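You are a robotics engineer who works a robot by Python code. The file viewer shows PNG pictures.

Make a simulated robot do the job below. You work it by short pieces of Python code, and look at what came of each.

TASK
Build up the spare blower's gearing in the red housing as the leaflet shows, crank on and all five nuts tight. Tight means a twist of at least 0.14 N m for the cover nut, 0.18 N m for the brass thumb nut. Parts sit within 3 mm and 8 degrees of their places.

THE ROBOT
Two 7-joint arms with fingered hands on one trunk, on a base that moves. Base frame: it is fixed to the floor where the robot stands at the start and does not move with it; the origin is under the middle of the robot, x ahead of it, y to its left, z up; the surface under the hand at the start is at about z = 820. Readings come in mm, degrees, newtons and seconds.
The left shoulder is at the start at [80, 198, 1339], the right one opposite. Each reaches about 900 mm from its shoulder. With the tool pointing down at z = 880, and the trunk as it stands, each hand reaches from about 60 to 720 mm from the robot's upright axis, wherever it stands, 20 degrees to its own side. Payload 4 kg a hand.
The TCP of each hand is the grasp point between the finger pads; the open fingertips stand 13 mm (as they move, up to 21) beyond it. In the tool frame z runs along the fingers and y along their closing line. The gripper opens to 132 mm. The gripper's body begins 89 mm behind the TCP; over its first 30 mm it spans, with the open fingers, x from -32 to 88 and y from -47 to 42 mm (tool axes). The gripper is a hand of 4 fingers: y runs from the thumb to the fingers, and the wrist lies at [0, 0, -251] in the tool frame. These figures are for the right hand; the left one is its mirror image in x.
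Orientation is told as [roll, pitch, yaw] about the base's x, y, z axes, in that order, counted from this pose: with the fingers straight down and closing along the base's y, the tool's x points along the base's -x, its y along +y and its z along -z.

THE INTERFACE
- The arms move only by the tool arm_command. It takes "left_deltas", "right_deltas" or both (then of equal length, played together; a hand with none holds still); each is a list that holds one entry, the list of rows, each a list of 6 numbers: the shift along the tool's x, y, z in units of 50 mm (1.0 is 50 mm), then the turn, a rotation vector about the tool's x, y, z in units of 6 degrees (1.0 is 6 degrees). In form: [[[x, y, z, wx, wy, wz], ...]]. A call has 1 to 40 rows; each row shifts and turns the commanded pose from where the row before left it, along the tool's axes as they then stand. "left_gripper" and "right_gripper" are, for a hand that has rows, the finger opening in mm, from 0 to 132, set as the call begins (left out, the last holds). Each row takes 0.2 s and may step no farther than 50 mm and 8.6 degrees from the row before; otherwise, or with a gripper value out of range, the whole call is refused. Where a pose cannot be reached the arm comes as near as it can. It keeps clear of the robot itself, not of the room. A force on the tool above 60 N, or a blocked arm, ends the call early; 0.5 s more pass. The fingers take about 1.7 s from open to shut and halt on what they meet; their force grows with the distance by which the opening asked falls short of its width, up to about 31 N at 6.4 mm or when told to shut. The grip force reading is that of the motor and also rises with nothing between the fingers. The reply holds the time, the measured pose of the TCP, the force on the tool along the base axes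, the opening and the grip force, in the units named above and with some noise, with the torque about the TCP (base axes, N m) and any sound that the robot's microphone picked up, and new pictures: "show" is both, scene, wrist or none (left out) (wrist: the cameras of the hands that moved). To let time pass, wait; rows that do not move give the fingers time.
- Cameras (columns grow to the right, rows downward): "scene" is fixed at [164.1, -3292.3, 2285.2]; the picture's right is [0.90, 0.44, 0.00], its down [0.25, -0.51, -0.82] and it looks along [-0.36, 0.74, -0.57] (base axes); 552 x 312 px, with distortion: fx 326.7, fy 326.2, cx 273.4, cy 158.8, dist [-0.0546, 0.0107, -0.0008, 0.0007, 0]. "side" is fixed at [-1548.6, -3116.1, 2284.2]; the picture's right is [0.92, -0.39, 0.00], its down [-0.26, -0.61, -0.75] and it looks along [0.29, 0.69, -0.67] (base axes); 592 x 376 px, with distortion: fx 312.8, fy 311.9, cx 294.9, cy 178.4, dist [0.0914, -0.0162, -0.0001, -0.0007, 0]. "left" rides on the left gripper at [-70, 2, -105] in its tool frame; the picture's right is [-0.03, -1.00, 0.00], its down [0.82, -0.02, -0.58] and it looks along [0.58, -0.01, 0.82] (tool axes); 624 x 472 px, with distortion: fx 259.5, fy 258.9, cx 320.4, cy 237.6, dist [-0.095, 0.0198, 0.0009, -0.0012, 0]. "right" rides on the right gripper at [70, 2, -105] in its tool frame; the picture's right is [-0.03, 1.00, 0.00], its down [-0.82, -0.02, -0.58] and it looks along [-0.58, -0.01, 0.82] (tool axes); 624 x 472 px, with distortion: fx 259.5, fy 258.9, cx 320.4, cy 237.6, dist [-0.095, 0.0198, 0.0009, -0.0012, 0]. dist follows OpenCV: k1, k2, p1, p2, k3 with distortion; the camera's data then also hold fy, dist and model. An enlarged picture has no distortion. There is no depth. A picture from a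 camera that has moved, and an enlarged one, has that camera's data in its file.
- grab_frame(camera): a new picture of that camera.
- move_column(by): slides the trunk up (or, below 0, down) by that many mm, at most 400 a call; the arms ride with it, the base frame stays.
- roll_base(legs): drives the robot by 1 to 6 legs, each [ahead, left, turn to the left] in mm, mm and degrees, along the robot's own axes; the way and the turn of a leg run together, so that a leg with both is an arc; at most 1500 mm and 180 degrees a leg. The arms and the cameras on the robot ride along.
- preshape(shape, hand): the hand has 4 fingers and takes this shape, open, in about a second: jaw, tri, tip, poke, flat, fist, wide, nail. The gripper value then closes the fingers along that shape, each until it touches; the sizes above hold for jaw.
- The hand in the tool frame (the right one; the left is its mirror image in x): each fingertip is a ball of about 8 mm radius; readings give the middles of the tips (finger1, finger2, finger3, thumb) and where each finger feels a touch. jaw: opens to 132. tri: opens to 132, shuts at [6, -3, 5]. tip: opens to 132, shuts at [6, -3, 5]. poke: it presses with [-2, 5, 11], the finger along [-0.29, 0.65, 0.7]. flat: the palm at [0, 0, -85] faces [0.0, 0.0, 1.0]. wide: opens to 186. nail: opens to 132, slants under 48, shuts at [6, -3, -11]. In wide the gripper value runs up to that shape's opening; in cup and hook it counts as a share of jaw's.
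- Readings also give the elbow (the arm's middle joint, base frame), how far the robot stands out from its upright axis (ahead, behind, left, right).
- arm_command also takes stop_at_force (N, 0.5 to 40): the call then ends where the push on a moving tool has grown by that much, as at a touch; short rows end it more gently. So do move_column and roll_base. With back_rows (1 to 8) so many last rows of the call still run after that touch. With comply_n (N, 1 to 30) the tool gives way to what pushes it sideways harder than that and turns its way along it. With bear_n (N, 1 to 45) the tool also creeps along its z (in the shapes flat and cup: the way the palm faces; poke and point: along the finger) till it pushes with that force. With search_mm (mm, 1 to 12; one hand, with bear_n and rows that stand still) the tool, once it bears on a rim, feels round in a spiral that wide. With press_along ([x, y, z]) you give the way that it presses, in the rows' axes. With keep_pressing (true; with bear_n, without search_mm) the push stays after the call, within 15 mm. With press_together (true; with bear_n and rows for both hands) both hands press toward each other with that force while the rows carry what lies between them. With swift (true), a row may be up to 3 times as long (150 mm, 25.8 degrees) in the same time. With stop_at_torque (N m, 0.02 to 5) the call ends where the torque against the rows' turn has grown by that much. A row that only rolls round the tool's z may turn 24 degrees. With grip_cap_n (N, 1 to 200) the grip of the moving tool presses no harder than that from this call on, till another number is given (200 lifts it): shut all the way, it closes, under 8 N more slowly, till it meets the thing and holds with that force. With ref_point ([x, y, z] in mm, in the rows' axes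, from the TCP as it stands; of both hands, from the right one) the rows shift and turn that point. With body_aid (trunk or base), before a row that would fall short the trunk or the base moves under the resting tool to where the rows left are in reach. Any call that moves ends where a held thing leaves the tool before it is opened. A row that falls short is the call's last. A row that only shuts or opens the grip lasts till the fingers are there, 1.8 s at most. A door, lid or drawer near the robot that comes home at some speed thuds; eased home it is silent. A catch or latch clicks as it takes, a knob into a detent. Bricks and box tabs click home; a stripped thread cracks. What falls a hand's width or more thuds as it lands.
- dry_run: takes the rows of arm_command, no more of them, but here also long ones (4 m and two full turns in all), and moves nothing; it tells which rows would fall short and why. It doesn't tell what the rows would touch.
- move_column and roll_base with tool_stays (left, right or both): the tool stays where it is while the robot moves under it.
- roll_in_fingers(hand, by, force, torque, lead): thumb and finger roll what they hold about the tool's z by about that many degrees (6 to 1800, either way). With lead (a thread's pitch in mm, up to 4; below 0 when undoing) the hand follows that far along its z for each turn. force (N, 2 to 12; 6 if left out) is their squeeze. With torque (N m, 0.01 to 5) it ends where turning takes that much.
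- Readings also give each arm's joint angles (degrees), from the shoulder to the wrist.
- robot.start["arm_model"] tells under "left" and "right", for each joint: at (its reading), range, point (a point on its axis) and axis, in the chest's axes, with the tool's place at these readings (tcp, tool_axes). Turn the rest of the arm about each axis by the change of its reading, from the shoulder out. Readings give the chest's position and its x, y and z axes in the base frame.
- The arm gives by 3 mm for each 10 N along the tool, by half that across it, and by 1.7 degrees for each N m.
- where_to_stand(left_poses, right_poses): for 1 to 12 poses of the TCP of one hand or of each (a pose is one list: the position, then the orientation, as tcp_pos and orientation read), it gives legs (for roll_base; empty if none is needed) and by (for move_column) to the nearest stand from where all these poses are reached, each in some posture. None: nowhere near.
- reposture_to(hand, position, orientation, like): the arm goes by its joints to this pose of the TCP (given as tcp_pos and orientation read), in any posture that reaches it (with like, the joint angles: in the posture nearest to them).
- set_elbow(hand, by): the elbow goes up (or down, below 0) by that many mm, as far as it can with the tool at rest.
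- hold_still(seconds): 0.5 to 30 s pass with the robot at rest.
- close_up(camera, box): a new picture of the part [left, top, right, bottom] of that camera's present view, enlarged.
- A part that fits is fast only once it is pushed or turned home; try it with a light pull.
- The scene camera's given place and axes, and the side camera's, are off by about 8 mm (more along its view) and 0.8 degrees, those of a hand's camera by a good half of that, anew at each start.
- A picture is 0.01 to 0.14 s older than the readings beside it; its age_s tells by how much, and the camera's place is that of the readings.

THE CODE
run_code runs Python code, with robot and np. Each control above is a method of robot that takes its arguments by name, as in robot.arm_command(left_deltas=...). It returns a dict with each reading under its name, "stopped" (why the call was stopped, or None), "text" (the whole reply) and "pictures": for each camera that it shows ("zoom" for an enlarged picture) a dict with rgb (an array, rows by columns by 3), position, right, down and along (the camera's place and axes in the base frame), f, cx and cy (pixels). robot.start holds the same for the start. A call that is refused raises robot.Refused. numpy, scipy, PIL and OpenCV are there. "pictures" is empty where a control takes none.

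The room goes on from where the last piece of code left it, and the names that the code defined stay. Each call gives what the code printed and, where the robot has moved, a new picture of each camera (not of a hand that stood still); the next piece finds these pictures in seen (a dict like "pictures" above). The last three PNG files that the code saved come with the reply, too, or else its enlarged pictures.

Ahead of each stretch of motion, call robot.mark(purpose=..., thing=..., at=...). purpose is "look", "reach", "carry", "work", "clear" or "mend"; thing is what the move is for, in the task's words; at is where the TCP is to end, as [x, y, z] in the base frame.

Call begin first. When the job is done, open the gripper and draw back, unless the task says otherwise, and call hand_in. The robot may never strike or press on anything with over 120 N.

Request:
begin()

```text
The code runs in /workdir/runs/start0.
t: 0.0
left_tcp_pos: [338.0, 190.4, 986.4]
left_orientation: [0.1, 0.1, 0.0]
left_wrist_force: [-0.1, 0.3, 0.2]
left_ft_torque: [-0.04, 0.04, 0.0]
left_width: 132.1
left_finger_force: 0.0
left_shape: jaw
left_fingertips: [[-17.8, 74.1, 4.7], [18.1, 73.9, 5.2], [17.5, -74.5, 5.3], [-17.8, -74.5, 5.8]]
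left_joint angles: [-1.5, -64.1, 95.1, 84.3, 114.1, 154.8, -154.4]
left_elbow: [46.4, 197.6, 1142.7]
right_tcp_pos: [373.0, -111.0, 986.1]
right_orientation: [0.0, 0.0, 0.0]
right_wrist_force: [-0.6, -0.1, 0.9]
right_ft_torque: [-0.02, -0.01, -0.03]
right_width: 132.0
right_finger_force: 0.0
right_shape: jaw
right_fingertips: [[18.6, 74.3, 4.9], [-17.9, 74.2, 5.1], [-18.0, -74.3, 5.2], [18.0, -73.3, 4.9]]
right_joint angles: [-16.5, -47.2, 90.3, 75.0, 105.8, 163.9, 32.4]
right_elbow: [96.0, -191.1, 1124.2]
trunk travel left (down, up): [-749.0, 91.0]
robot x, y, heading: [0.5, -1.6, -0.1]
stands out: [433.0, 275.0, 275.0, 301.0]
chest position: [1.4, 0.6, 1339.0]
chest axes: [[1.0, 0.0, -0.0008], [0.0, 1.0, -0.0001], [0.0008, 0.0001, 1.0]]
at 0 s; pictures: scene, right, left, side
```

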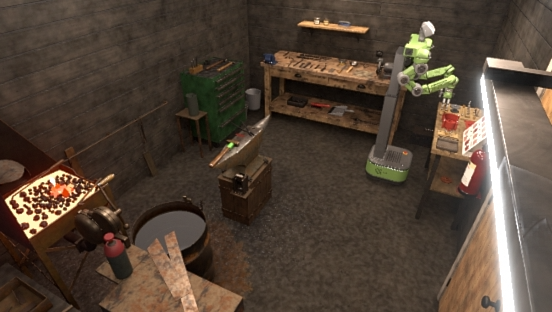

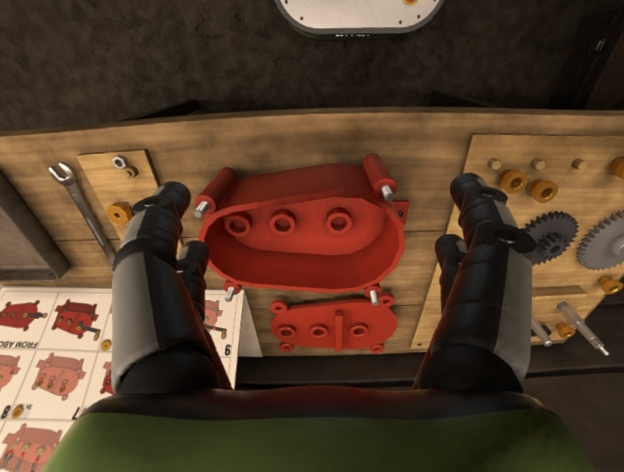

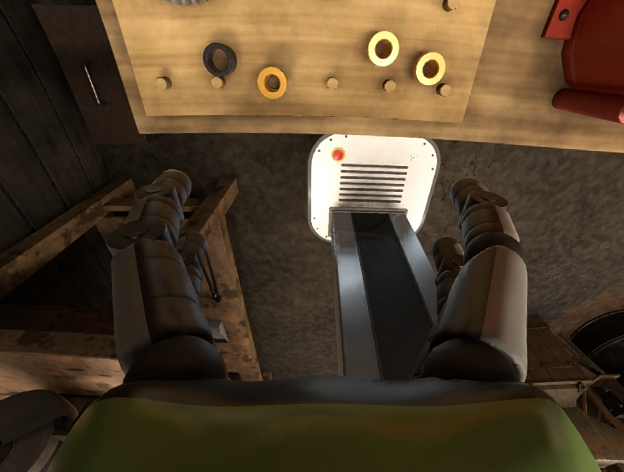

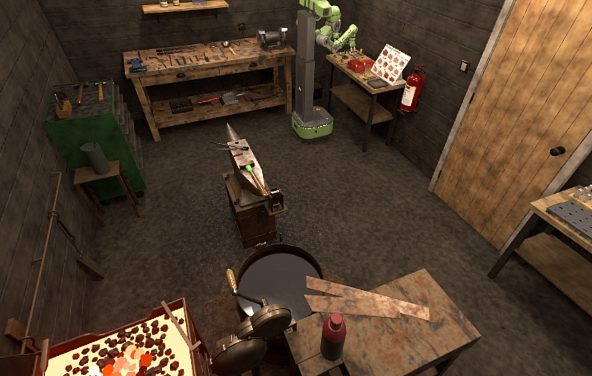

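```python
import numpy as np, cv2
from PIL import Image
print(robot.start.keys())
for k,p in robot.start['pictures'].items():
    print(k,{a:(np.round(b,3).tolist() if a!='rgb' else b.shape) for a,b in p.items() if a not in('model',)})
print(robot.start['arm_model'])
def save(p,name,rot=0):
    im=Image.fromarray(p['rgb'])
    if rot: im=im.rotate(rot,expand=True)
    im.save(name)
z=robot.close_up(camera='side',box=[320,20,420,110]); save(z['pictures']['zoom'],'a.png')
print(z['text'])
z=robot.close_up(camera='scene',box=[420,85,500,165]); save(z['pictures']['zoom'],'b.png')
z=robot.close_up(camera='right',box=[0,270,260,472]); save(z['pictures']['zoom'],'c.png',180)
print({a:(np.round(b,3).tolist() if a!='rgb' else b.shape) for a,b in z['pictures']['zoom'].items() if a not in('model',)})
```

```text
dict_keys(['stopped', 'text', 't', 'left_tcp_pos', 'left_orientation', 'left_wrist_force', 'left_ft_torque', 'left_width', 'left_finger_force', 'left_shape', 'left_fingertips', 'left_joint angles', 'left_elbow', 'right_tcp_pos', 'right_orientation', 'right_wrist_force', 'right_ft_torque', 'right_width', 'right_finger_force', 'right_shape', 'right_fingertips', 'right_joint angles', 'right_elbow', 'trunk travel left (down, up)', 'robot x, y, heading', 'stands out', 'chest position', 'chest axes', 'pictures', 'arm_model'])
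scene {'position': [164.1, -3292.3, 2285.2], 'right': [0.899, 0.437, 0.0], 'down': [0.25, -0.514, -0.821], 'along': [-0.359, 0.738, -0.571], 'f': 326.7, 'cx': 273.4, 'cy': 158.8, 'fy': 326.2, 'dist': [-0.055, 0.011, -0.001, 0.001, 0.0], 'age_s': 0.064, 'rgb': (312, 552, 3)}
right {'position': [303.1, -108.2, 1093.0], 'right': [0.026, 1.0, -0.0], 'down': [0.816, -0.021, 0.577], 'along': [0.577, -0.015, -0.817], 'f': 259.5, 'cx': 320.4, 'cy': 237.6, 'fy': 258.9, 'dist': [-0.095, 0.02, 0.001, -0.001, 0.0], 'age_s': 0.035, 'rgb': (472, 624, 3)}
left {'position': [408.1, 193.6, 1093.3], 'right': [0.025, -1.0, 0.001], 'down': [-0.815, -0.02, 0.579], 'along': [-0.578, -0.016, -0.816], 'f': 259.5, 'cx': 320.4, 'cy': 237.6, 'fy': 258.9, 'dist': [-0.095, 0.02, 0.001, -0.001, 0.0], 'age_s': 0.033, 'rgb': (472, 624, 3)}
side {'position': [-1548.6, -3116.1, 2284.2], 'right': [0.921, -0.39, 0.0], 'down': [-0.26, -0.614, -0.746], 'along': [0.291, 0.687, -0.666], 'f': 312.8, 'cx': 294.9, 'cy': 178.4, 'fy': 311.9, 'dist': [0.091, -0.016, -0.0, -0.001, 0.0], 'age_s': 0.101, 'rgb': (376, 592, 3)}
{'left': {'at': [-1.52, -64.07, 95.11, 84.33, 114.08, 154.8, -154.4], 'range': [[-107.0, 107.0], [-66.0, 124.0], [-26.0, 95.0], [2.0, 147.0], [-164.0, 164.0], [-164.0, 164.0], [-172.0, 172.0]], 'point': [[78.9, 197.4, 100.3], [78.9, 197.4, 0.2], [-72.0, 201.4, -73.3], [45.5, 198.3, -198.5], [149.1, 195.5, -189.2], [336.5, 190.6, -100.2], [336.6, 190.6, -170.2]], 'axis': [[-0.0008, -0.0001, 1.0], [-0.0265, -0.9996, -0.0001], [-0.0265, -0.9996, -0.0001], [-0.0265, -0.9996, -0.0001], [-0.9029, 0.024, -0.4291], [-0.7814, 0.374, 0.4995], [-0.0009, -0.0002, 1.0]], 'slides': [False, False, False, False, False, False, False], 'tcp': [336.7, 190.6, -351.5], 'tool_axes': [[-1.0, -0.0001, -0.0009], [-0.0001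, 1.0, 0.0002], [0.0009, 0.0002, -1.0]]}, 'right': {'at': [-16.55, -47.21, 90.28, 74.99, 105.83, 163.86, 32.38], 'range': [[-107.0, 107.0], [-66.0, 124.0], [-26.0, 95.0], [2.0, 147.0], [-164.0, 164.0], [-164.0, 164.0], [-172.0, 172.0]], 'point': [[78.9, -197.7, 100.2], [78.9, -197.7, 0.2], [-39.1, -232.8, -114.0], [96.1, -192.6, -212.0], [195.0, -163.2, -197.8], [370.4, -111.1, -100.1], [370.5, -111.1, -170.1]], 'axis': [[0.0008, 0.0001, -1.0], [0.2848, -0.9586, 0.0001], [0.2848, -0.9586, 0.0001], [0.2848, -0.9586, 0.0001], [0.8456, 0.2513, 0.471], [0.7318, 0.4638, -0.4994], [0.001, 0.0002, -1.0]], 'slides': [False, False, False, False, False, False, False], 'tcp': [370.6, -111.0, -351.4], 'tool_axes': [[-1.0, 0.0, -0.001], [0.0, 1.0, 0.0002], [0.001, 0.0002, -1.0]]}}
4.31 times; it has an f, cx and cy of its own
{'position': [303.1, -108.2, 1093.0], 'right': [0.026, 1.0, -0.0], 'down': [0.816, -0.021, 0.577], 'along': [0.577, -0.015, -0.817], 'f': 534.5, 'cx': 744.0, 'cy': -67.4, 'age_s': 0.035, 'rgb': (471, 624, 3)}
at 0 s; pictures: a.png, b.png, c.png
```

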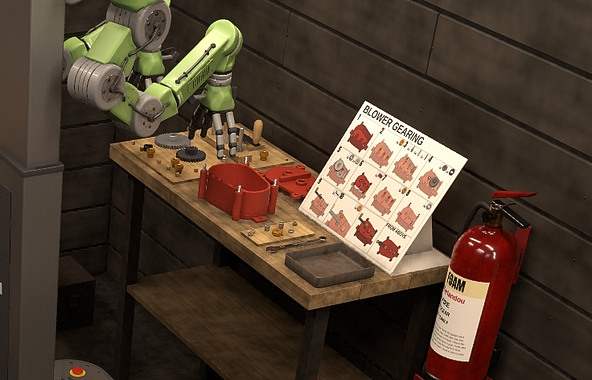

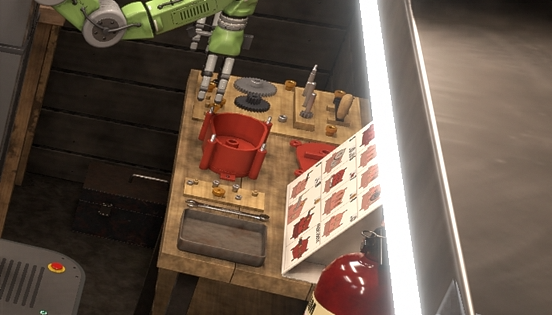

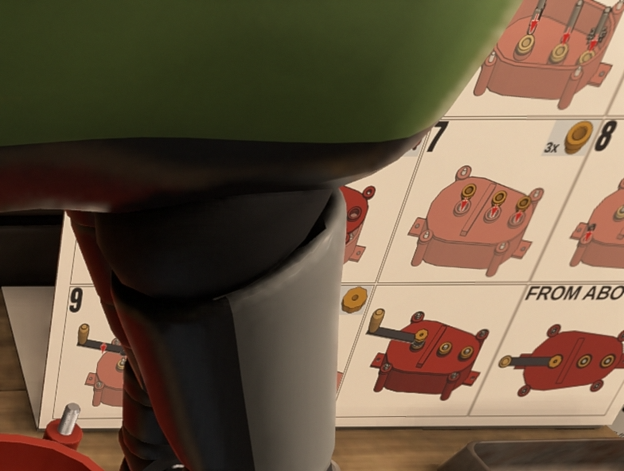

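```python
def zoom(cam,box,name,rot=0,scale=1):
    z=robot.close_up(camera=cam,box=list(box)); p=z['pictures']['zoom']
    im=Image.fromarray(p['rgb'])
    if rot: im=im.rotate(rot,expand=True)
    if scale!=1: im=im.resize((int(im.width*scale),int(im.height*scale)),Image.LANCZOS)
    im.save(name); return p
zoom('side',[365,40,415,90],'a.png',scale=2.5)
zoom('side',[325,45,385,85],'b.png',scale=2)
zoom('scene',[436,98,486,135],'c.png',scale=2)
```

```text
at 0 s; pictures: a.png, b.png, c.png
```

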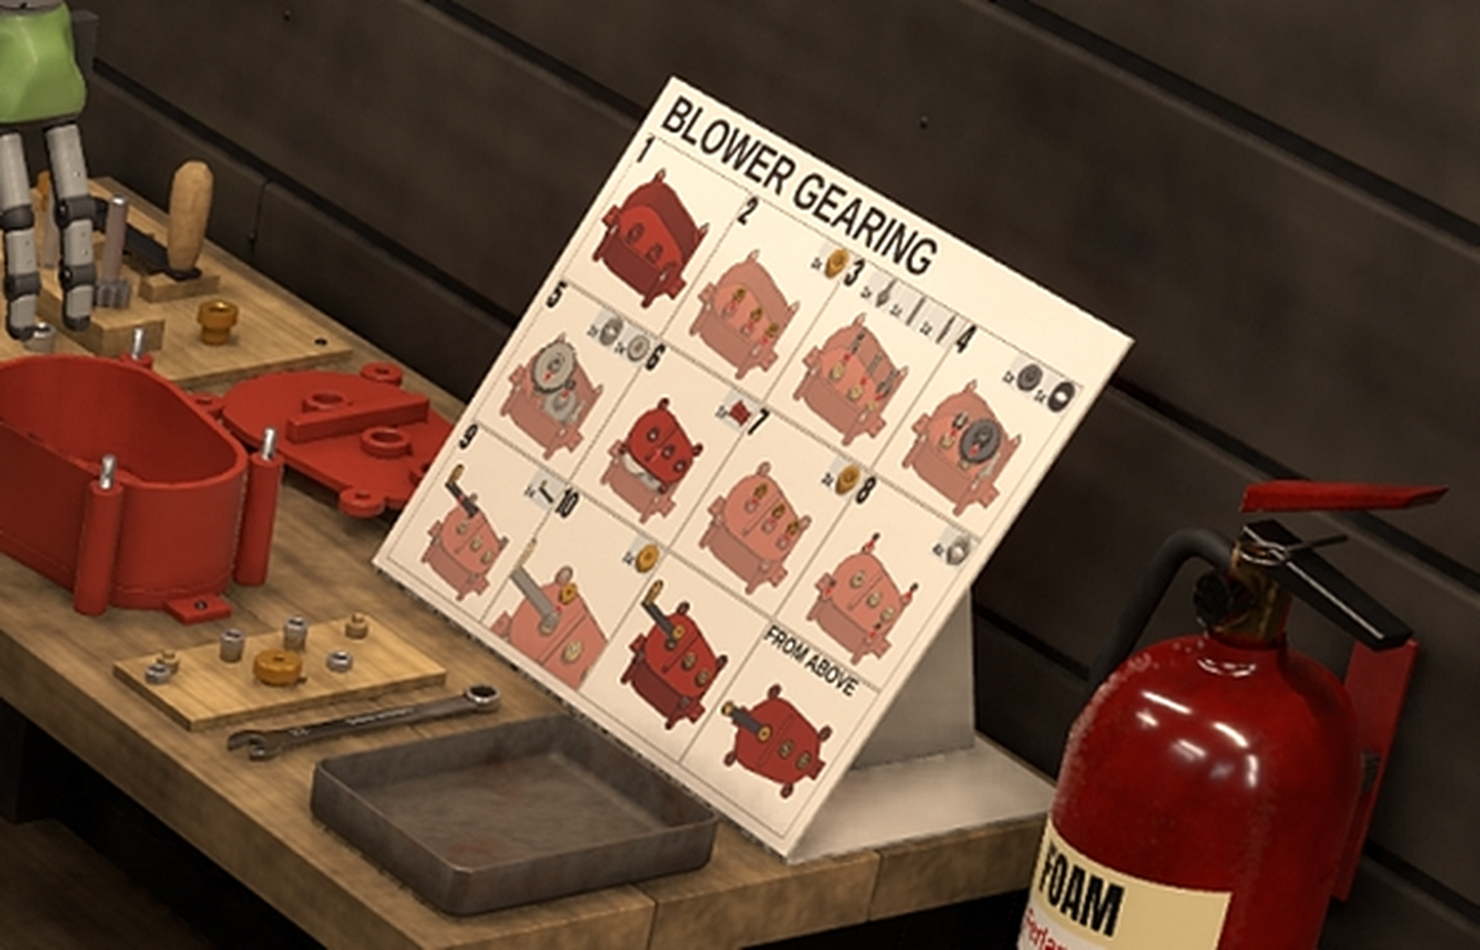

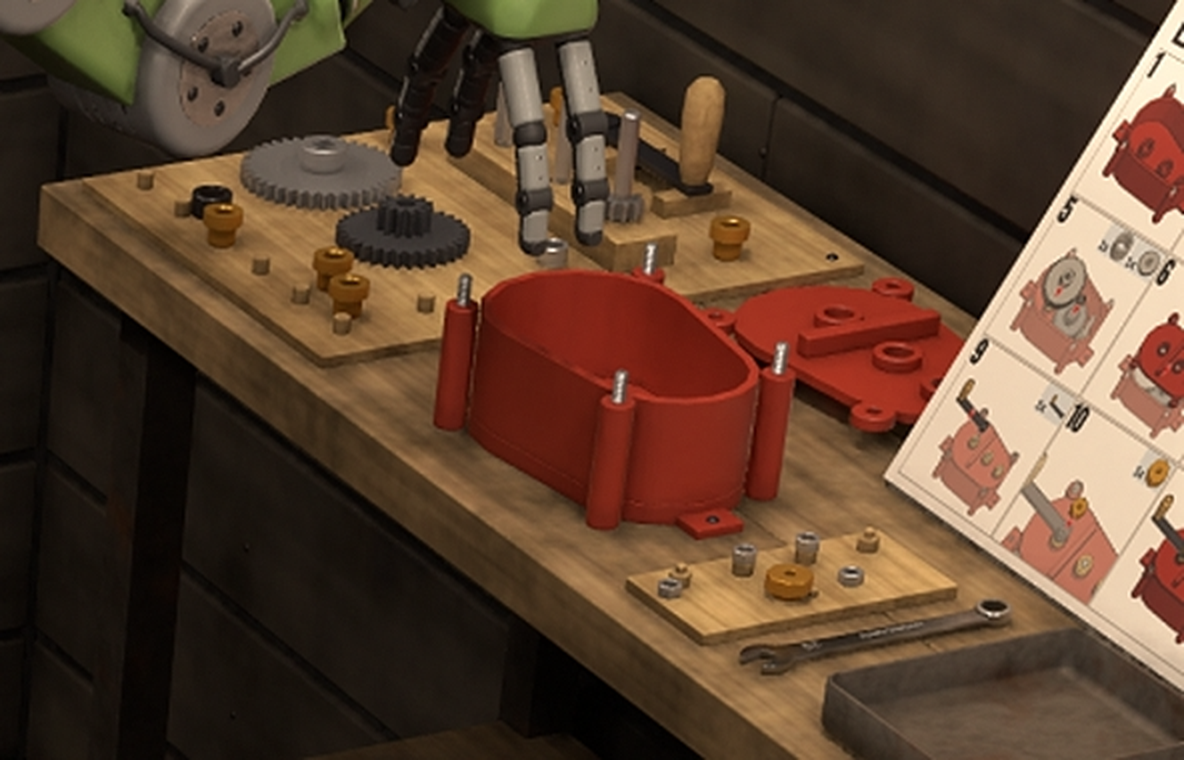

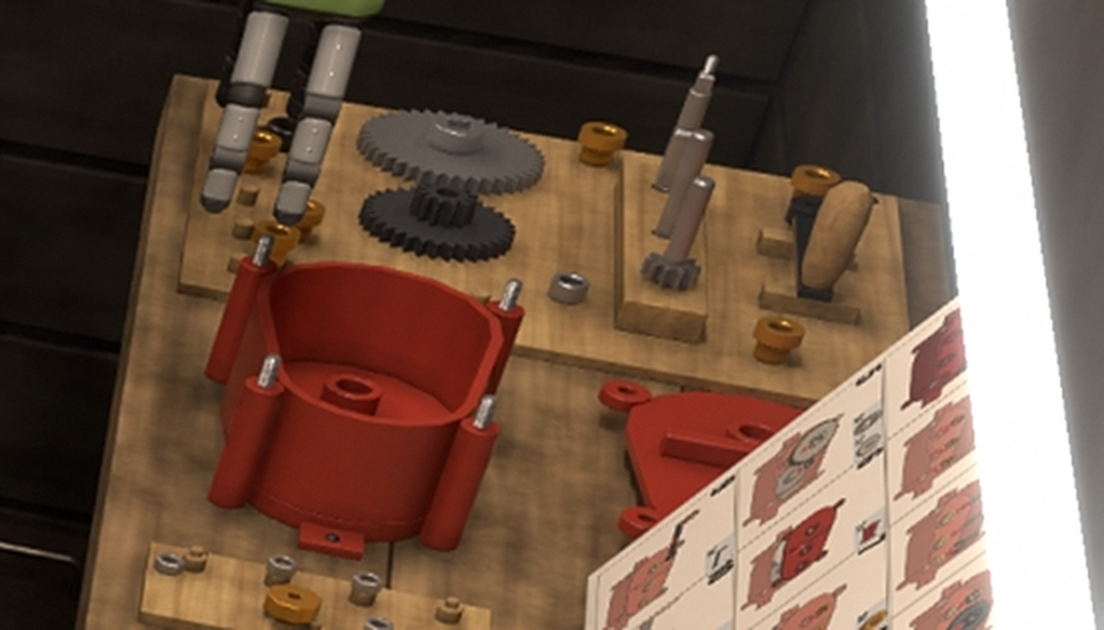

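```python
zoom('right',[180,140,430,370],'a.png',180,scale=2)
zoom('right',[440,120,624,370],'b.png',180,scale=2)
zoom('right',[20,130,200,290],'c.png',180,scale=2)
```

```text
at 0 s; pictures: a.png, b.png, c.png
```

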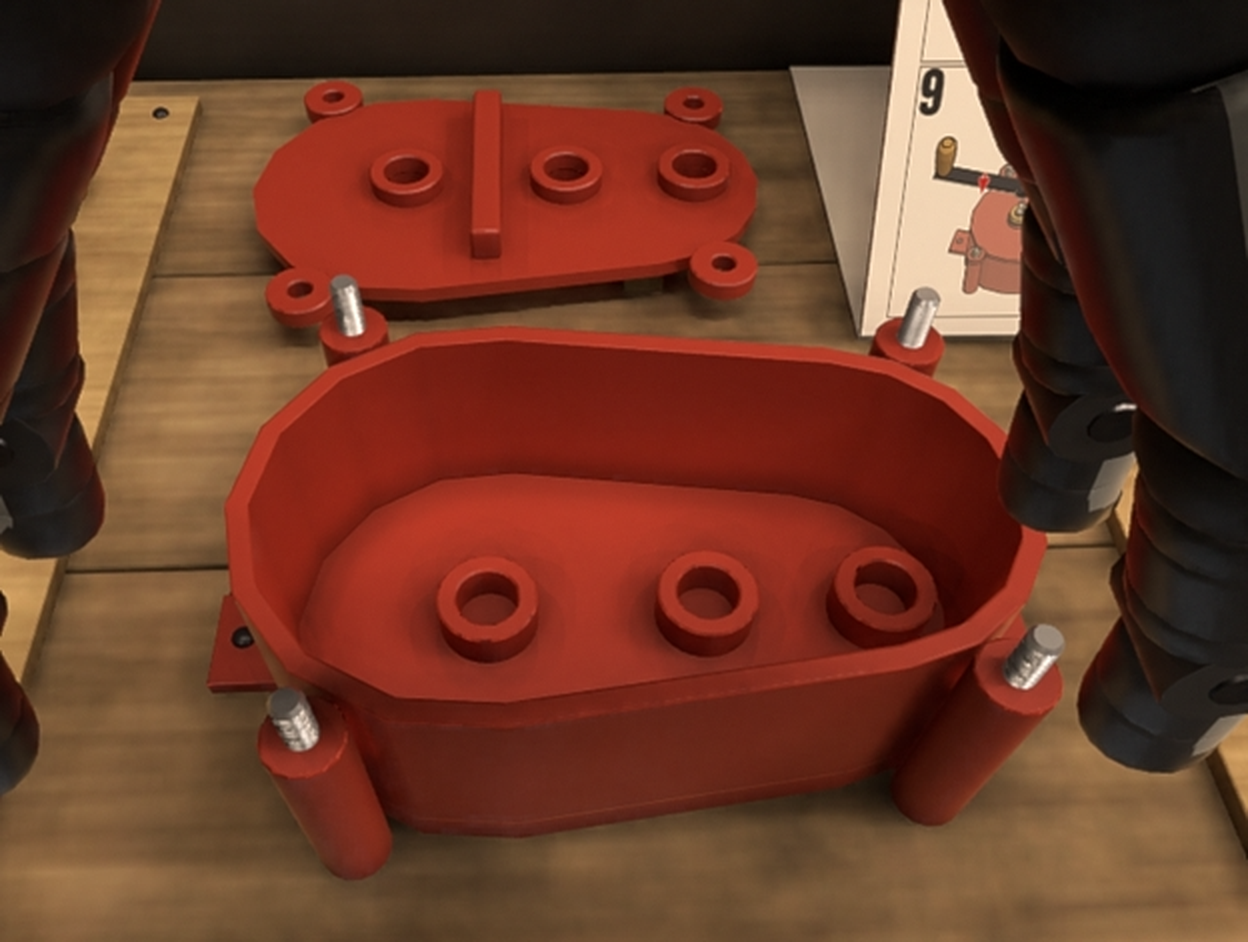

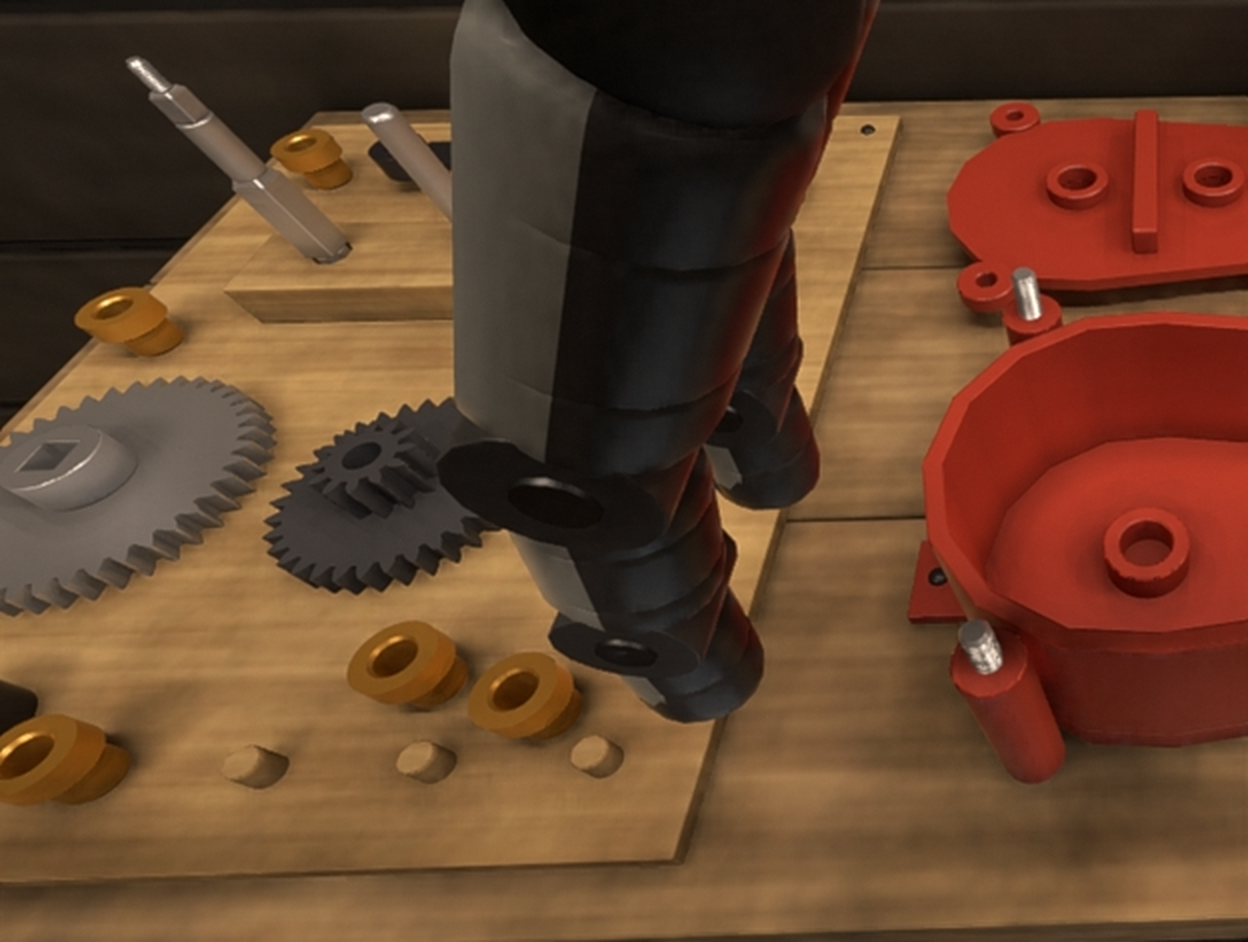

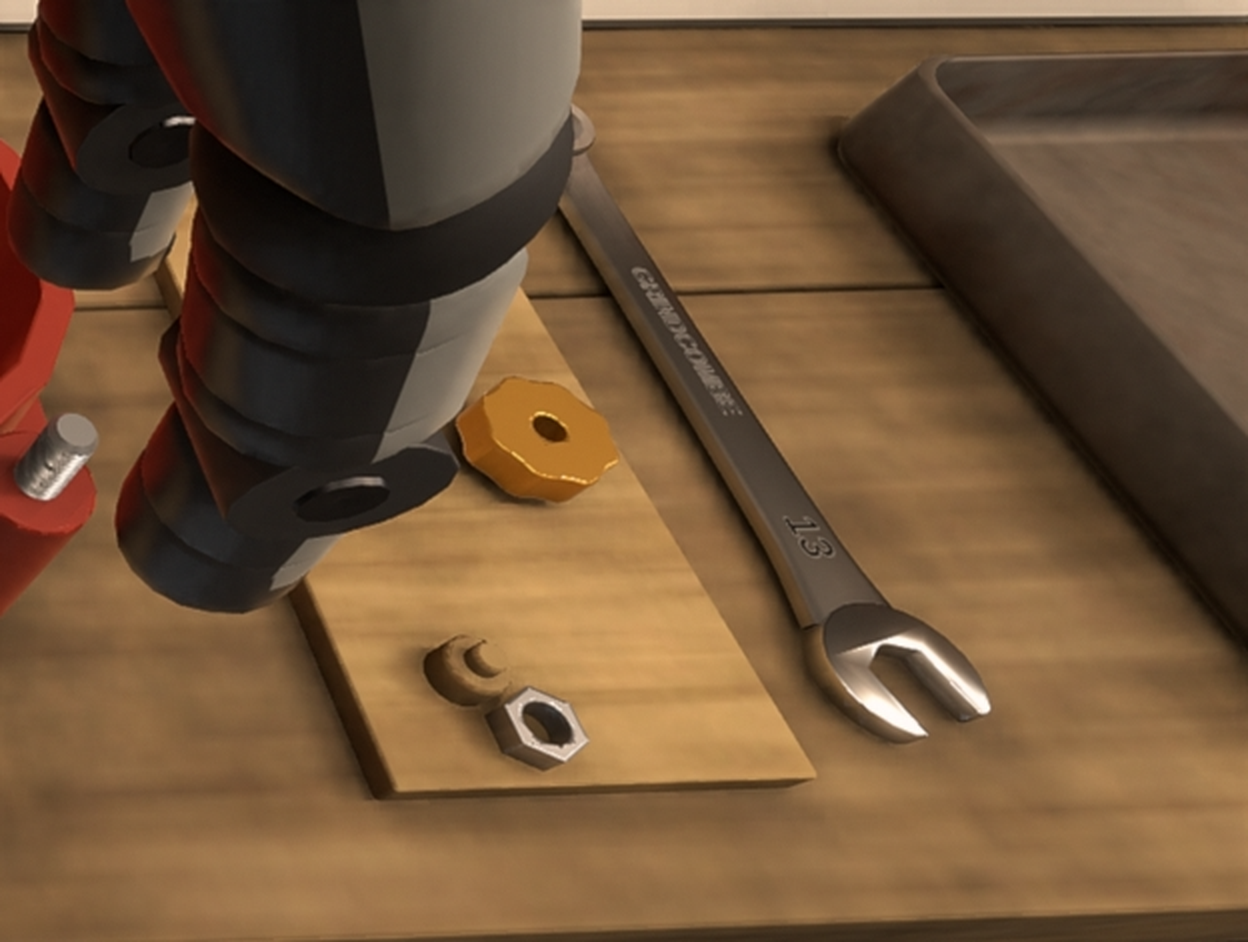

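```python
from scipy.spatial.transform import Rotation as Rot
def ray(p,u,v):
    if 'dist' in p and p.get('dist') is not None:
        K=np.array([[p['f'],0,p['cx']],[0,p.get('fy',p['f']),p['cy']],[0,0,1.]])
        q=cv2.undistortPointsIter(np.array([[[u,v]]],float),K,np.array(p['dist'],float),None,None,(3,50,1e-9))[0,0]
    else: q=[(u-p['cx'])/p['f'],(v-p['cy'])/p['f']]
    d=np.array(p['right'])*q[0]+np.array(p['down'])*q[1]+np.array(p['along'])
    return np.array(p['position'],float),d/np.linalg.norm(d)
def onz(p,u,v,z):
    o,d=ray(p,u,v); return o+d*(z-o[2])/d[2]
def proj(p,X):
    X=np.atleast_2d(np.array(X,float))-np.array(p['position'])
    x=X@np.array(p['right']);y=X@np.array(p['down']);z=X@np.array(p['along'])
    a=x/z;b=y/z
    if p.get('dist') is not None:
        k1,k2,p1,p2,k3=p['dist'];r2=a*a+b*b;s=1+k1*r2+k2*r2*r2+k3*r2**3
        a,b=a*s+2*p1*a*b+p2*(r2+2*a*a),b*s+p1*(r2+2*b*b)+2*p2*a*b
    return np.stack([p['cx']+p['f']*a,p['cy']+p.get('fy',p['f'])*b],1).squeeze()
def tri(rays):
    A=np.zeros((3,3));b=np.zeros(3)
    for o,d in rays:
        M=np.eye(3)-np.outer(d,d);A+=M;b+=M@o
    X=np.linalg.solve(A,b)
    return X,[round(float(np.linalg.norm(np.cross(X-o,d))),2) for o,d in rays]
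np.set_printoptions(precision=2,suppress=True,linewidth=160)
S=robot.start['pictures']
for n,(u,v,z) in dict(boss1=(339,222,845),boss2=(282,221,845),boss3=(237,224,845),cov1=(360,330,845),cov3=(286,331,845),thumb=(118,213,845),nut=(118,162,835),gear=(548,238,850),bush=(513,181,850),leafL=(232,388,820)).items():
    print(n,onz(S['right'],u,v,z))
for n,(u,v,z) in dict(b1=(384,47,850),b2=(430,67,850),b3=(272,83,850),sp=(219,58,845)).items():
    print(n,onz(S['left'],u,v,z))
zoom('left',[130,0,480,140],'a.png',0,scale=2)
zoom('side',[372,40,412,90],'b.png',scale=3)
zoom('scene',[455,105,500,160],'c.png',scale=3)
```

```text
boss1 [457.37 -91.41 845.  ]
boss2 [ 454.35 -155.34  845.  ]
boss3 [ 456.81 -207.28  845.  ]
cov1 [660.71 -54.42 845.  ]
cov3 [ 660.02 -172.59  845.  ]
thumb [ 437.13 -345.43  845.  ]
nut [ 380.97 -325.22  835.  ]
gear [482.45 168.62 850.  ]
bush [407.32  90.49 850.  ]
leafL [ 922.76 -331.48  820.  ]
b1 [420.67 143.57 850.  ]
b2 [408.94 103.72 850.  ]
b3 [392.09 232.95 850.  ]
sp [410.53 276.14 845.  ]
at 0 s; pictures: a.png, b.png, c.png
```

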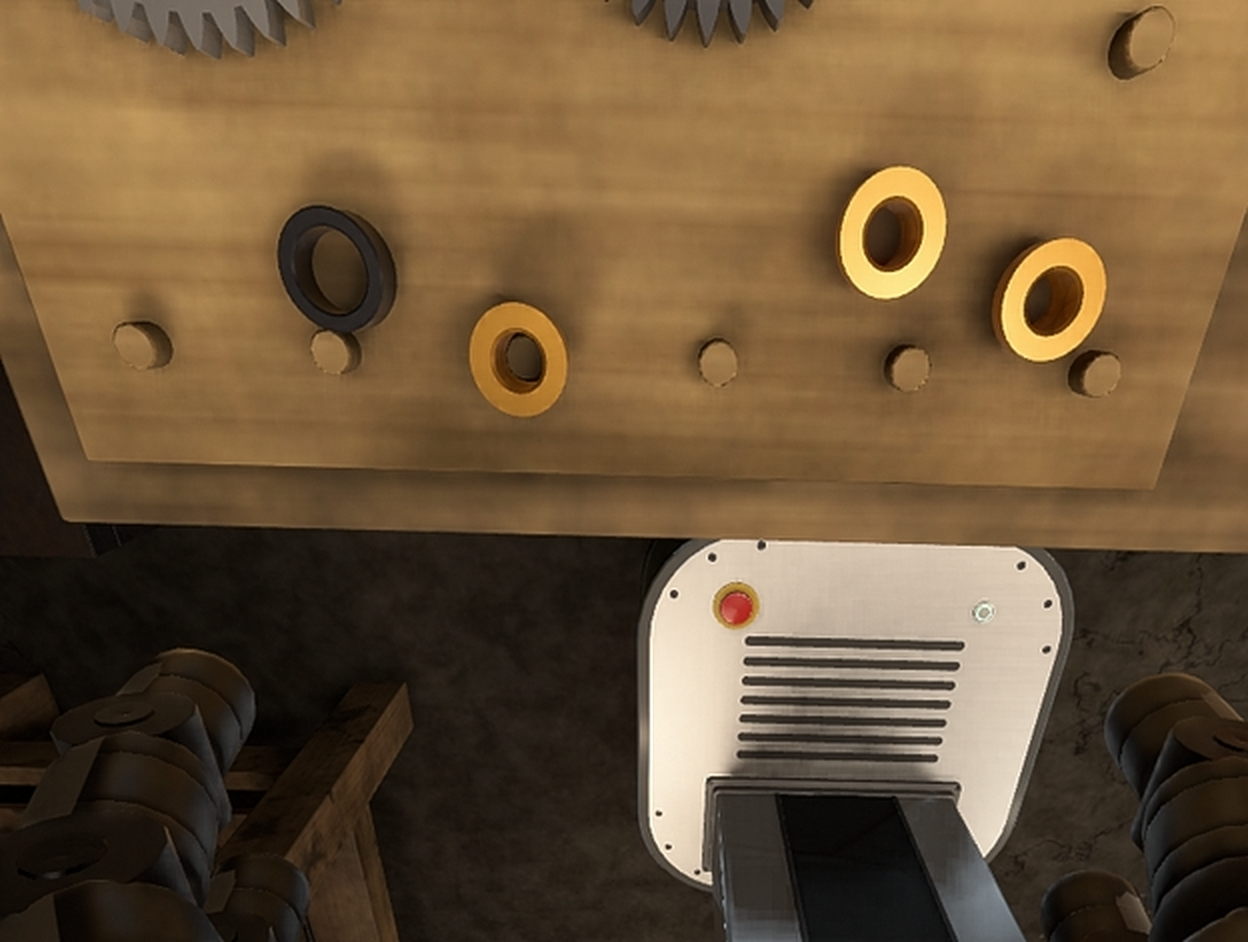

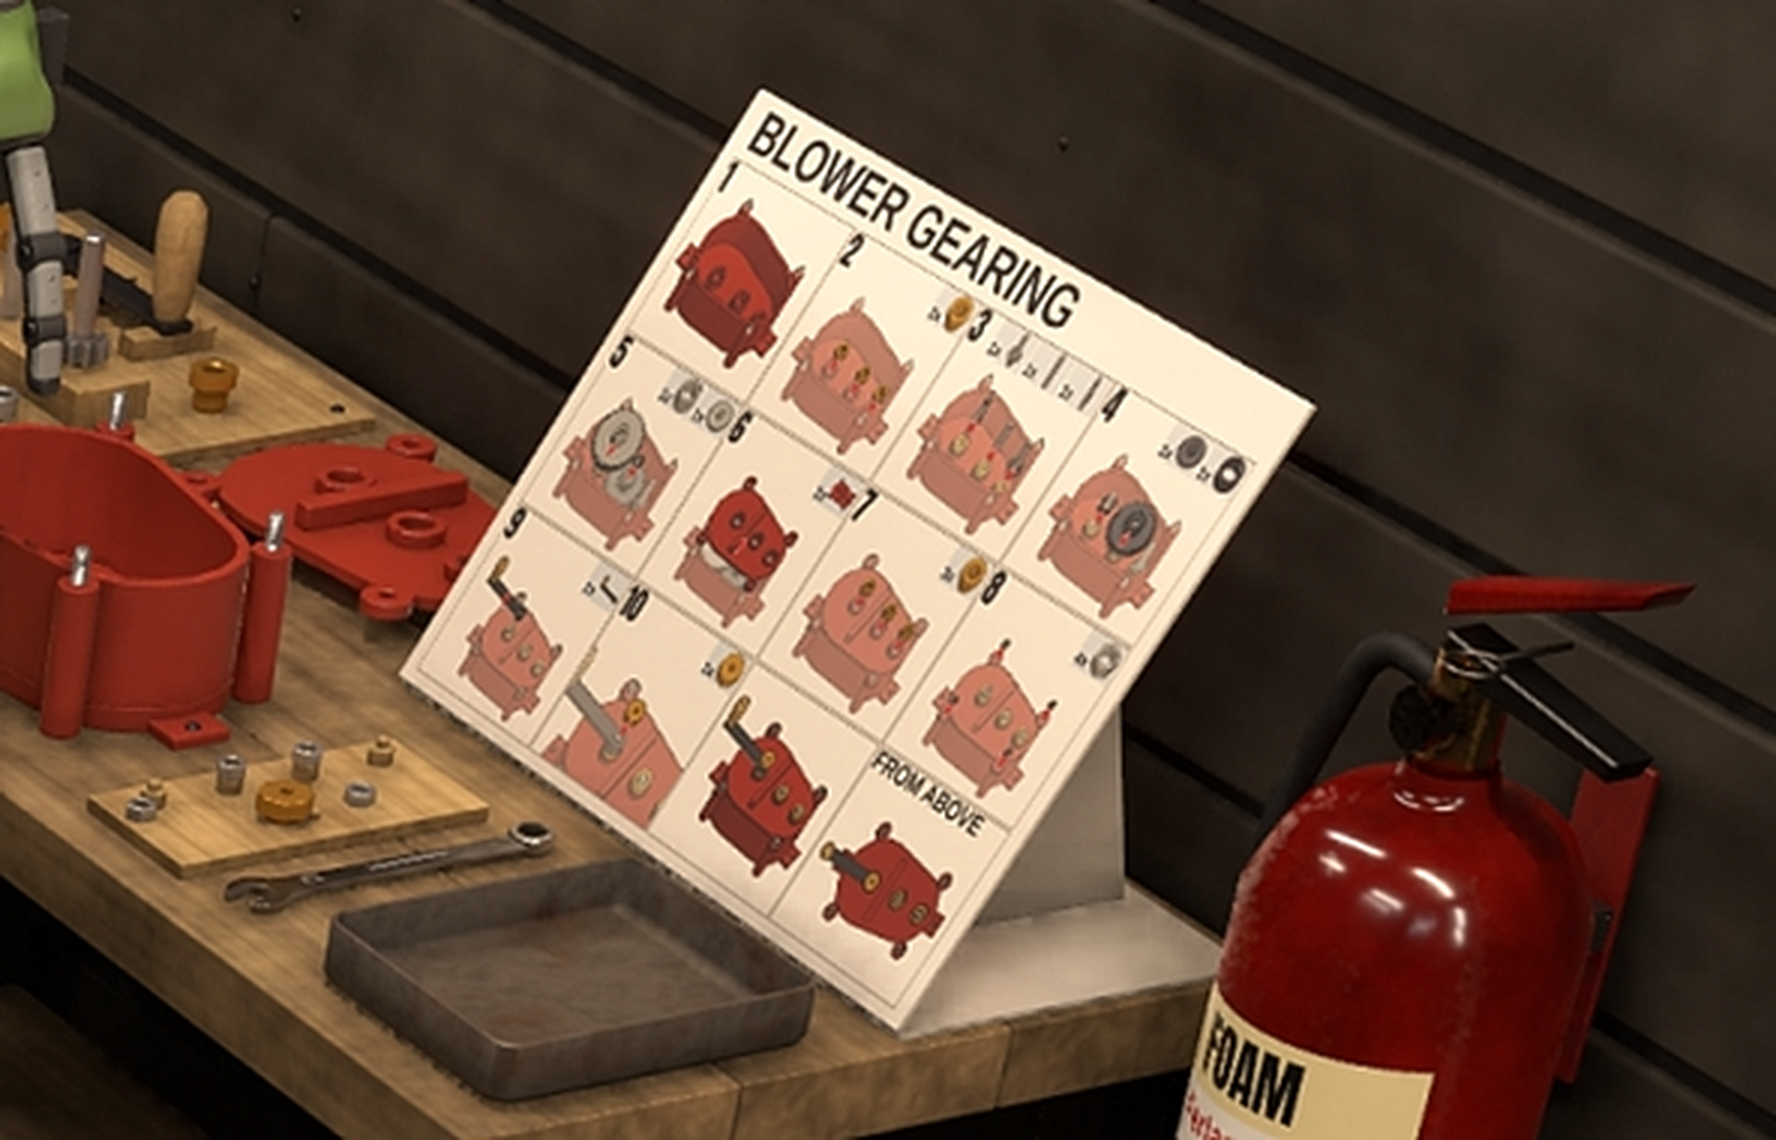

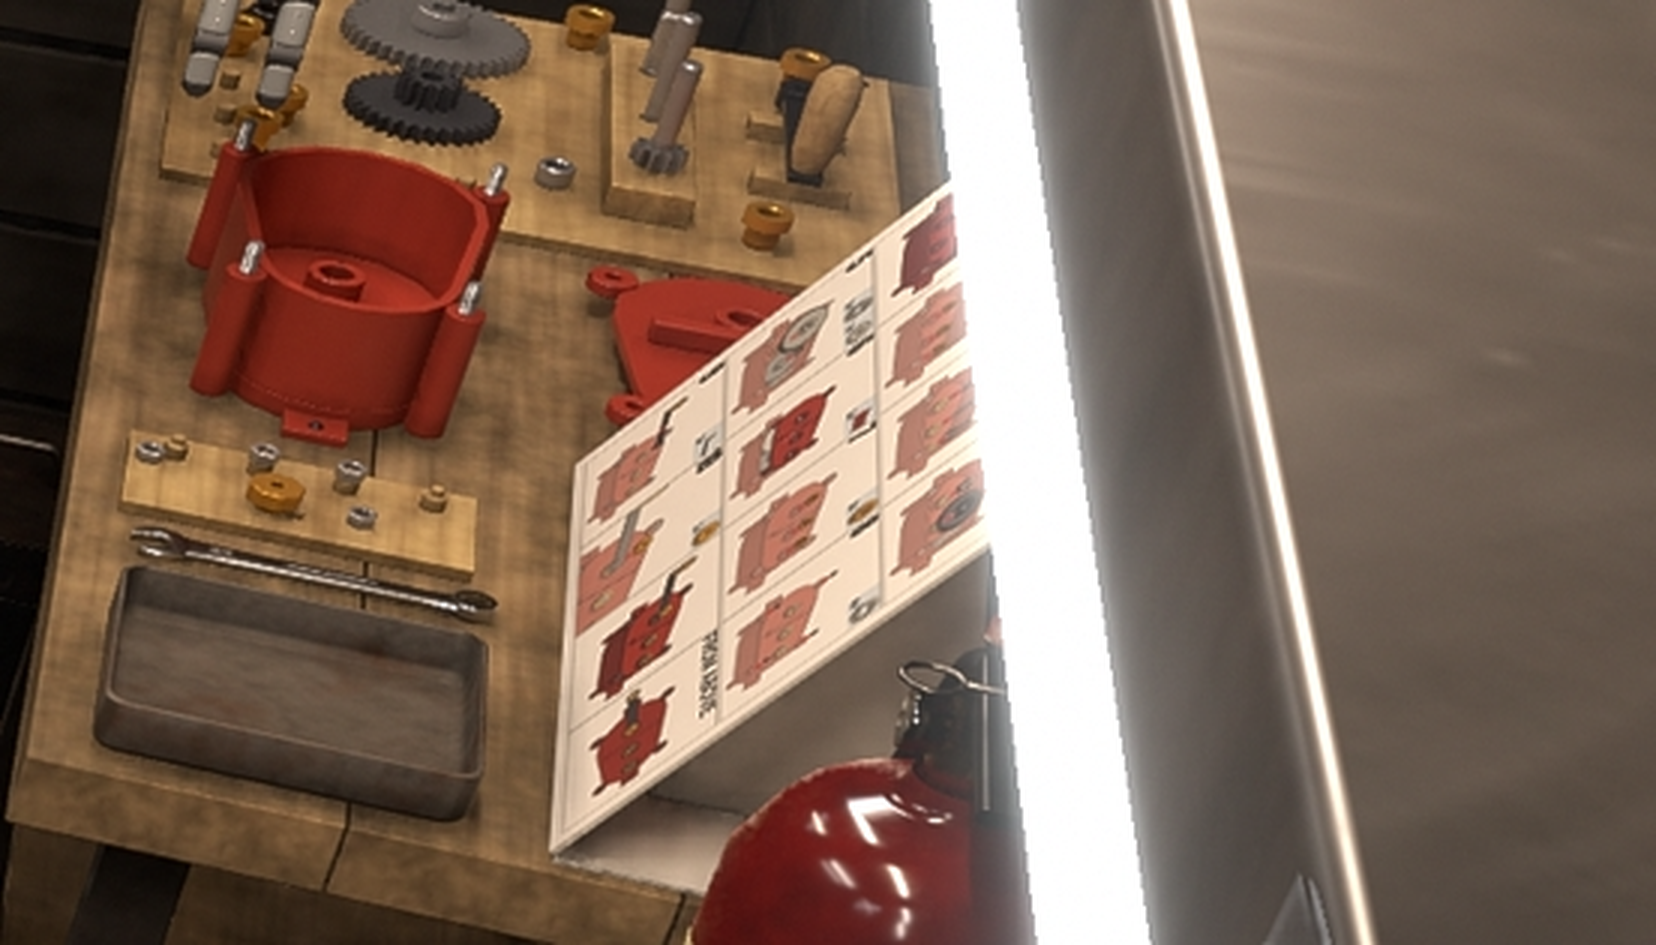

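```python
R0=np.diag([-1.,1,-1])
def Rm(o): return Rot.from_euler('xyz',o,degrees=True).as_matrix()@R0
def ori(R): return Rot.from_matrix(R@R0.T).as_euler('xyz',degrees=True)
last=dict(robot.start); LOG=[]
def upd(r):
    for k,v in r.items():
        if k not in('pictures',): last[k]=v
    return r
def pose(h): return np.array(last[h+'_tcp_pos'],float),Rm(last[h+'_orientation'])
def rows_from(poses):
    out=[]
    for (p0,Ra),(p1,Rb) in zip(poses[:-1],poses[1:]):
        out.append(list(Ra.T@(p1-p0)/50)+list(np.degrees(Rot.from_matrix(Ra.T@Rb).as_rotvec())/6))
    return [[float(x) for x in r] for r in out]
def path(start,wps,vmax=40,wmax=8,blend=25,n=None,ease=True):
    # wps: list of (pos, orientation or matrix or None); rounded corners, eased ends
    P=[np.array(start[0],float)];Rs=[start[1]]
    for p,o in wps:
        P.append(np.array(p,float)); Rs.append(Rs[-1] if o is None else (np.array(o) if np.shape(o)==(3,3) else Rm(o)))
    dp=[];dq=[]
    for i in range(len(P)-1):
        w=Rot.from_matrix(Rs[i].T@Rs[i+1]).as_rotvec()
        L=max(np.linalg.norm(P[i+1]-P[i]),np.degrees(np.linalg.norm(w))*vmax/wmax,1e-3)
        m=max(int(L/0.5),2)
        for t in np.arange(m)/m:
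            dp.append(P[i]+(P[i+1]-P[i])*t); dq.append(Rot.from_matrix(Rs[i]@Rot.from_rotvec(w*t).as_matrix()).as_quat())
    dp.append(P[-1]);dq.append(Rot.from_matrix(Rs[-1]).as_quat())
    dp=np.array(dp);dq=np.array(dq)
    for i in range(1,len(dq)):
        if dq[i]@dq[i-1]<0: dq[i]*=-1
    N=len(dp);k=int(blend/0.5)
    if len(wps)>1 and k>0:
        sp=dp.copy();sq=dq.copy()
        for i in range(N):
            kk=min(k,i,N-1-i); sp[i]=dp[i-kk:i+kk+1].mean(0); sq[i]=dq[i-kk:i+kk+1].mean(0)
        dp,dq=sp,sq
    tot=N*0.5
    if n is None: n=max(1,int(np.ceil(tot/vmax+(1.5 if ease else 0))))
    v=np.ones(n)
    if ease and n>=3: v[0]=.45;v[-1]=.35
    if ease and n>=5: v[1]=.9;v[-2]=.8
    s=np.r_[0,np.cumsum(v)]/v.sum()
    out=[]
    for t in s:
        f=t*(N-1);i=min(int(f),N-2);a=f-i
        out.append((dp[i]*(1-a)+dp[i+1]*a,Rot.from_quat(dq[i]*(1-a)+dq[i+1]*a).as_matrix()))
    return out
def brief(r,h):
    print('t',r.get('t'),'stop:',r['stopped'],'|',h,r[h+'_tcp_pos'],r[h+'_orientation'],'F',r[h+'_wrist_force'],'T',r[h+'_ft_torque'],'w',r[h+'_width'],'gf',r[h+'_finger_force'])
    known=('t:','left_','right_','trunk travel','robot x','stands out','chest ')
    for l in r['text'].split('\n'):
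        if l.strip() and not l.startswith(known): print('   >',l)
def cmd(h,rows,grip=None,**kw):
    a={h+'_deltas':[rows]}
    if grip is not None: a[h+'_gripper']=float(grip)
    r=upd(robot.arm_command(**a,**kw)); brief(r,h); return r
def go(h,wps,grip=None,vmax=40,wmax=8,blend=25,n=None,ease=True,dry=False,still=0,**kw):
    rows=rows_from(path(pose(h),wps,vmax,wmax,blend,n,ease))+[[0.]*6]*still
    if dry:
        r=robot.dry_run(**{h+'_deltas':[rows]}); print(len(rows),'rows;',r['text']); return r
    return cmd(h,rows,grip,**kw)
print(onz(S['right'],244,288,820))
go('right',[([380,-380,1060],[0,-30,-5])],dry=True)
robot.mark(purpose='look',thing='the leaflet',at=[380,-380,1060])
r=go('right',[([380,-380,1060],[0,-30,-5])])
```

```text
[ 586.46 -231.27  820.  ]
9 rows; right hand would fall short: row 4, 5, 6, 7, 8, 9 (row 4: the arm would meet the robot's body; short by 5.0 mm and 0.0 degrees; another posture of the arm reaches the last pose; with body_aid the robot looks for a place from which the rows are in reach)
right fingertips at the last pose, as now bent (base frame): [[372.0, -305.0, 1048.0], [403.0, -308.0, 1066.0], [390.0, -455.0, 1066.0], [359.0, -453.0, 1048.0]]
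t 1.3 stop: None | right [374.8, -227.1, 1018.0] [-0.2, -13.0, -2.3] F [0.2, -0.3, 0.4] T [0.02, 0.0, 0.01] w 132.0 gf 0.0
   > right hand out of reach, approached as far as the arm can: row 4 (row 4: the arm would meet the robot's body; short by 5.0 mm and 0.0 degrees)
   > right joints allow a turn about the tool's z of: [160.0, -10.0]
at 1 s; pictures: scene, right, side
```

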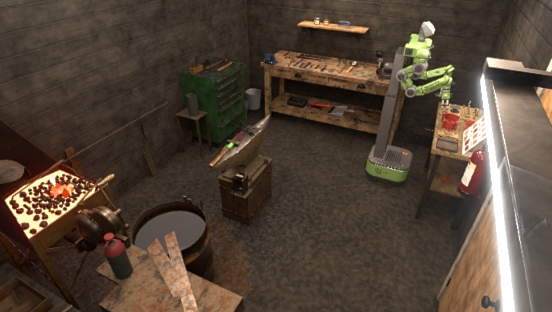

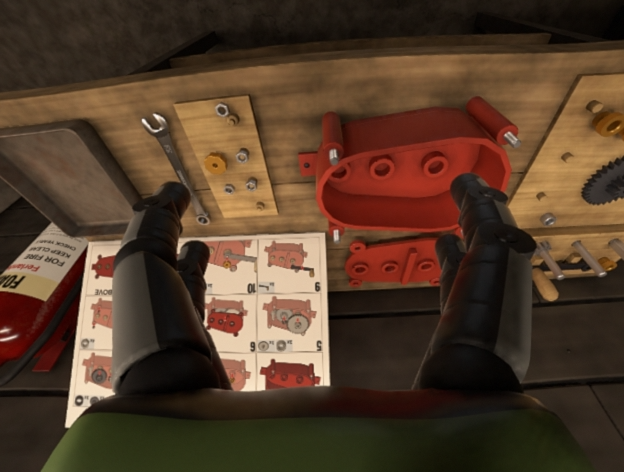

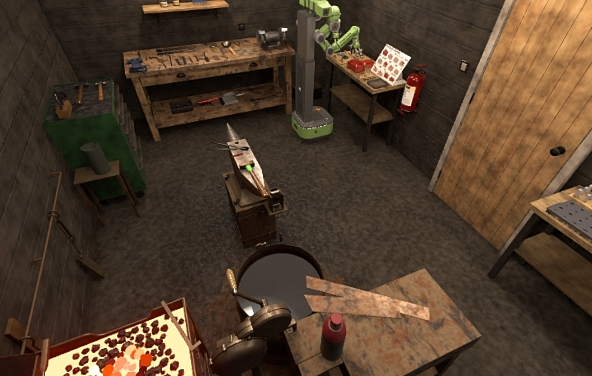

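```python
print(r['text'])
KF={}
def snap(cam,box,key,name=None,rot=0,scale=2):
    z=robot.close_up(camera=cam,box=list(box)); p=dict(z['pictures']['zoom']); KF[key]=p
    p['rot']=rot;p['scale']=scale
    if cam in('left','right'): p['tcp']=pose(cam); p['hand']=cam
    if name:
        im=Image.fromarray(p['rgb'])
        if rot: im=im.rotate(rot,expand=True)
        im=im.resize((int(im.width*scale),int(im.height*scale)),Image.LANCZOS); im.save(name)
    return p
snap('right',[240,275,344,353],'l5','a.png',180)
snap('right',[60,335,164,413],'l4','b.png',180)
snap('right',[190,230,340,400],'l2','c.png',180)
```

```text
t: 1.3
left_tcp_pos: [337.6, 189.9, 986.1]
left_orientation: [0.1, 0.2, 0.0]
left_wrist_force: [0.6, -0.1, -0.6]
left_ft_torque: [0.0, 0.01, 0.0]
left_width: 132.1
left_finger_force: 0.1
left_shape: jaw
left_fingertips: [[-17.8, 74.1, 4.7], [18.1, 73.9, 5.2], [17.5, -74.5, 5.3], [-17.8, -74.5, 5.8]]
left_joint angles: [-1.6, -64.0, 95.0, 84.3, 114.1, 154.8, -154.3]
left_elbow: [46.4, 197.6, 1142.7]
right_tcp_pos: [374.8, -227.1, 1018.0]
right_orientation: [-0.2, -13.0, -2.3]
right_wrist_force: [0.2, -0.3, 0.4]
right_ft_torque: [0.02, 0.0, 0.01]
right_width: 132.0
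right_finger_force: 0.0
right_shape: jaw
right_fingertips: [[18.6, 74.3, 4.9], [-17.9, 74.2, 5.1], [-18.0, -74.3, 5.2], [18.0, -73.3, 4.9]]
right_joint angles: [6.5, -53.0, 81.0, 99.6, 116.5, 153.1, 21.9]
right_elbow: [57.1, -191.5, 1108.5]
right hand out of reach, approached as far as the arm can: row 4 (row 4: the arm would meet the robot's body; short by 5.0 mm and 0.0 degrees)
right joints allow a turn about the tool's z of: [160.0, -10.0]
trunk travel left (down, up): [-749.0, 91.0]
robot x, y, heading: [0.5, -1.6, -0.1]
stands out: [433.0, 275.0, 275.0, 311.0]
chest position: [1.1, 0.2, 1339.1]
chest axes: [[1.0, 0.0001, -0.0006], [-0.0001, 1.0, 0.0001], [0.0006, -0.0001, 1.0]]
at 1 s; pictures: a.png, b.png, c.png
```

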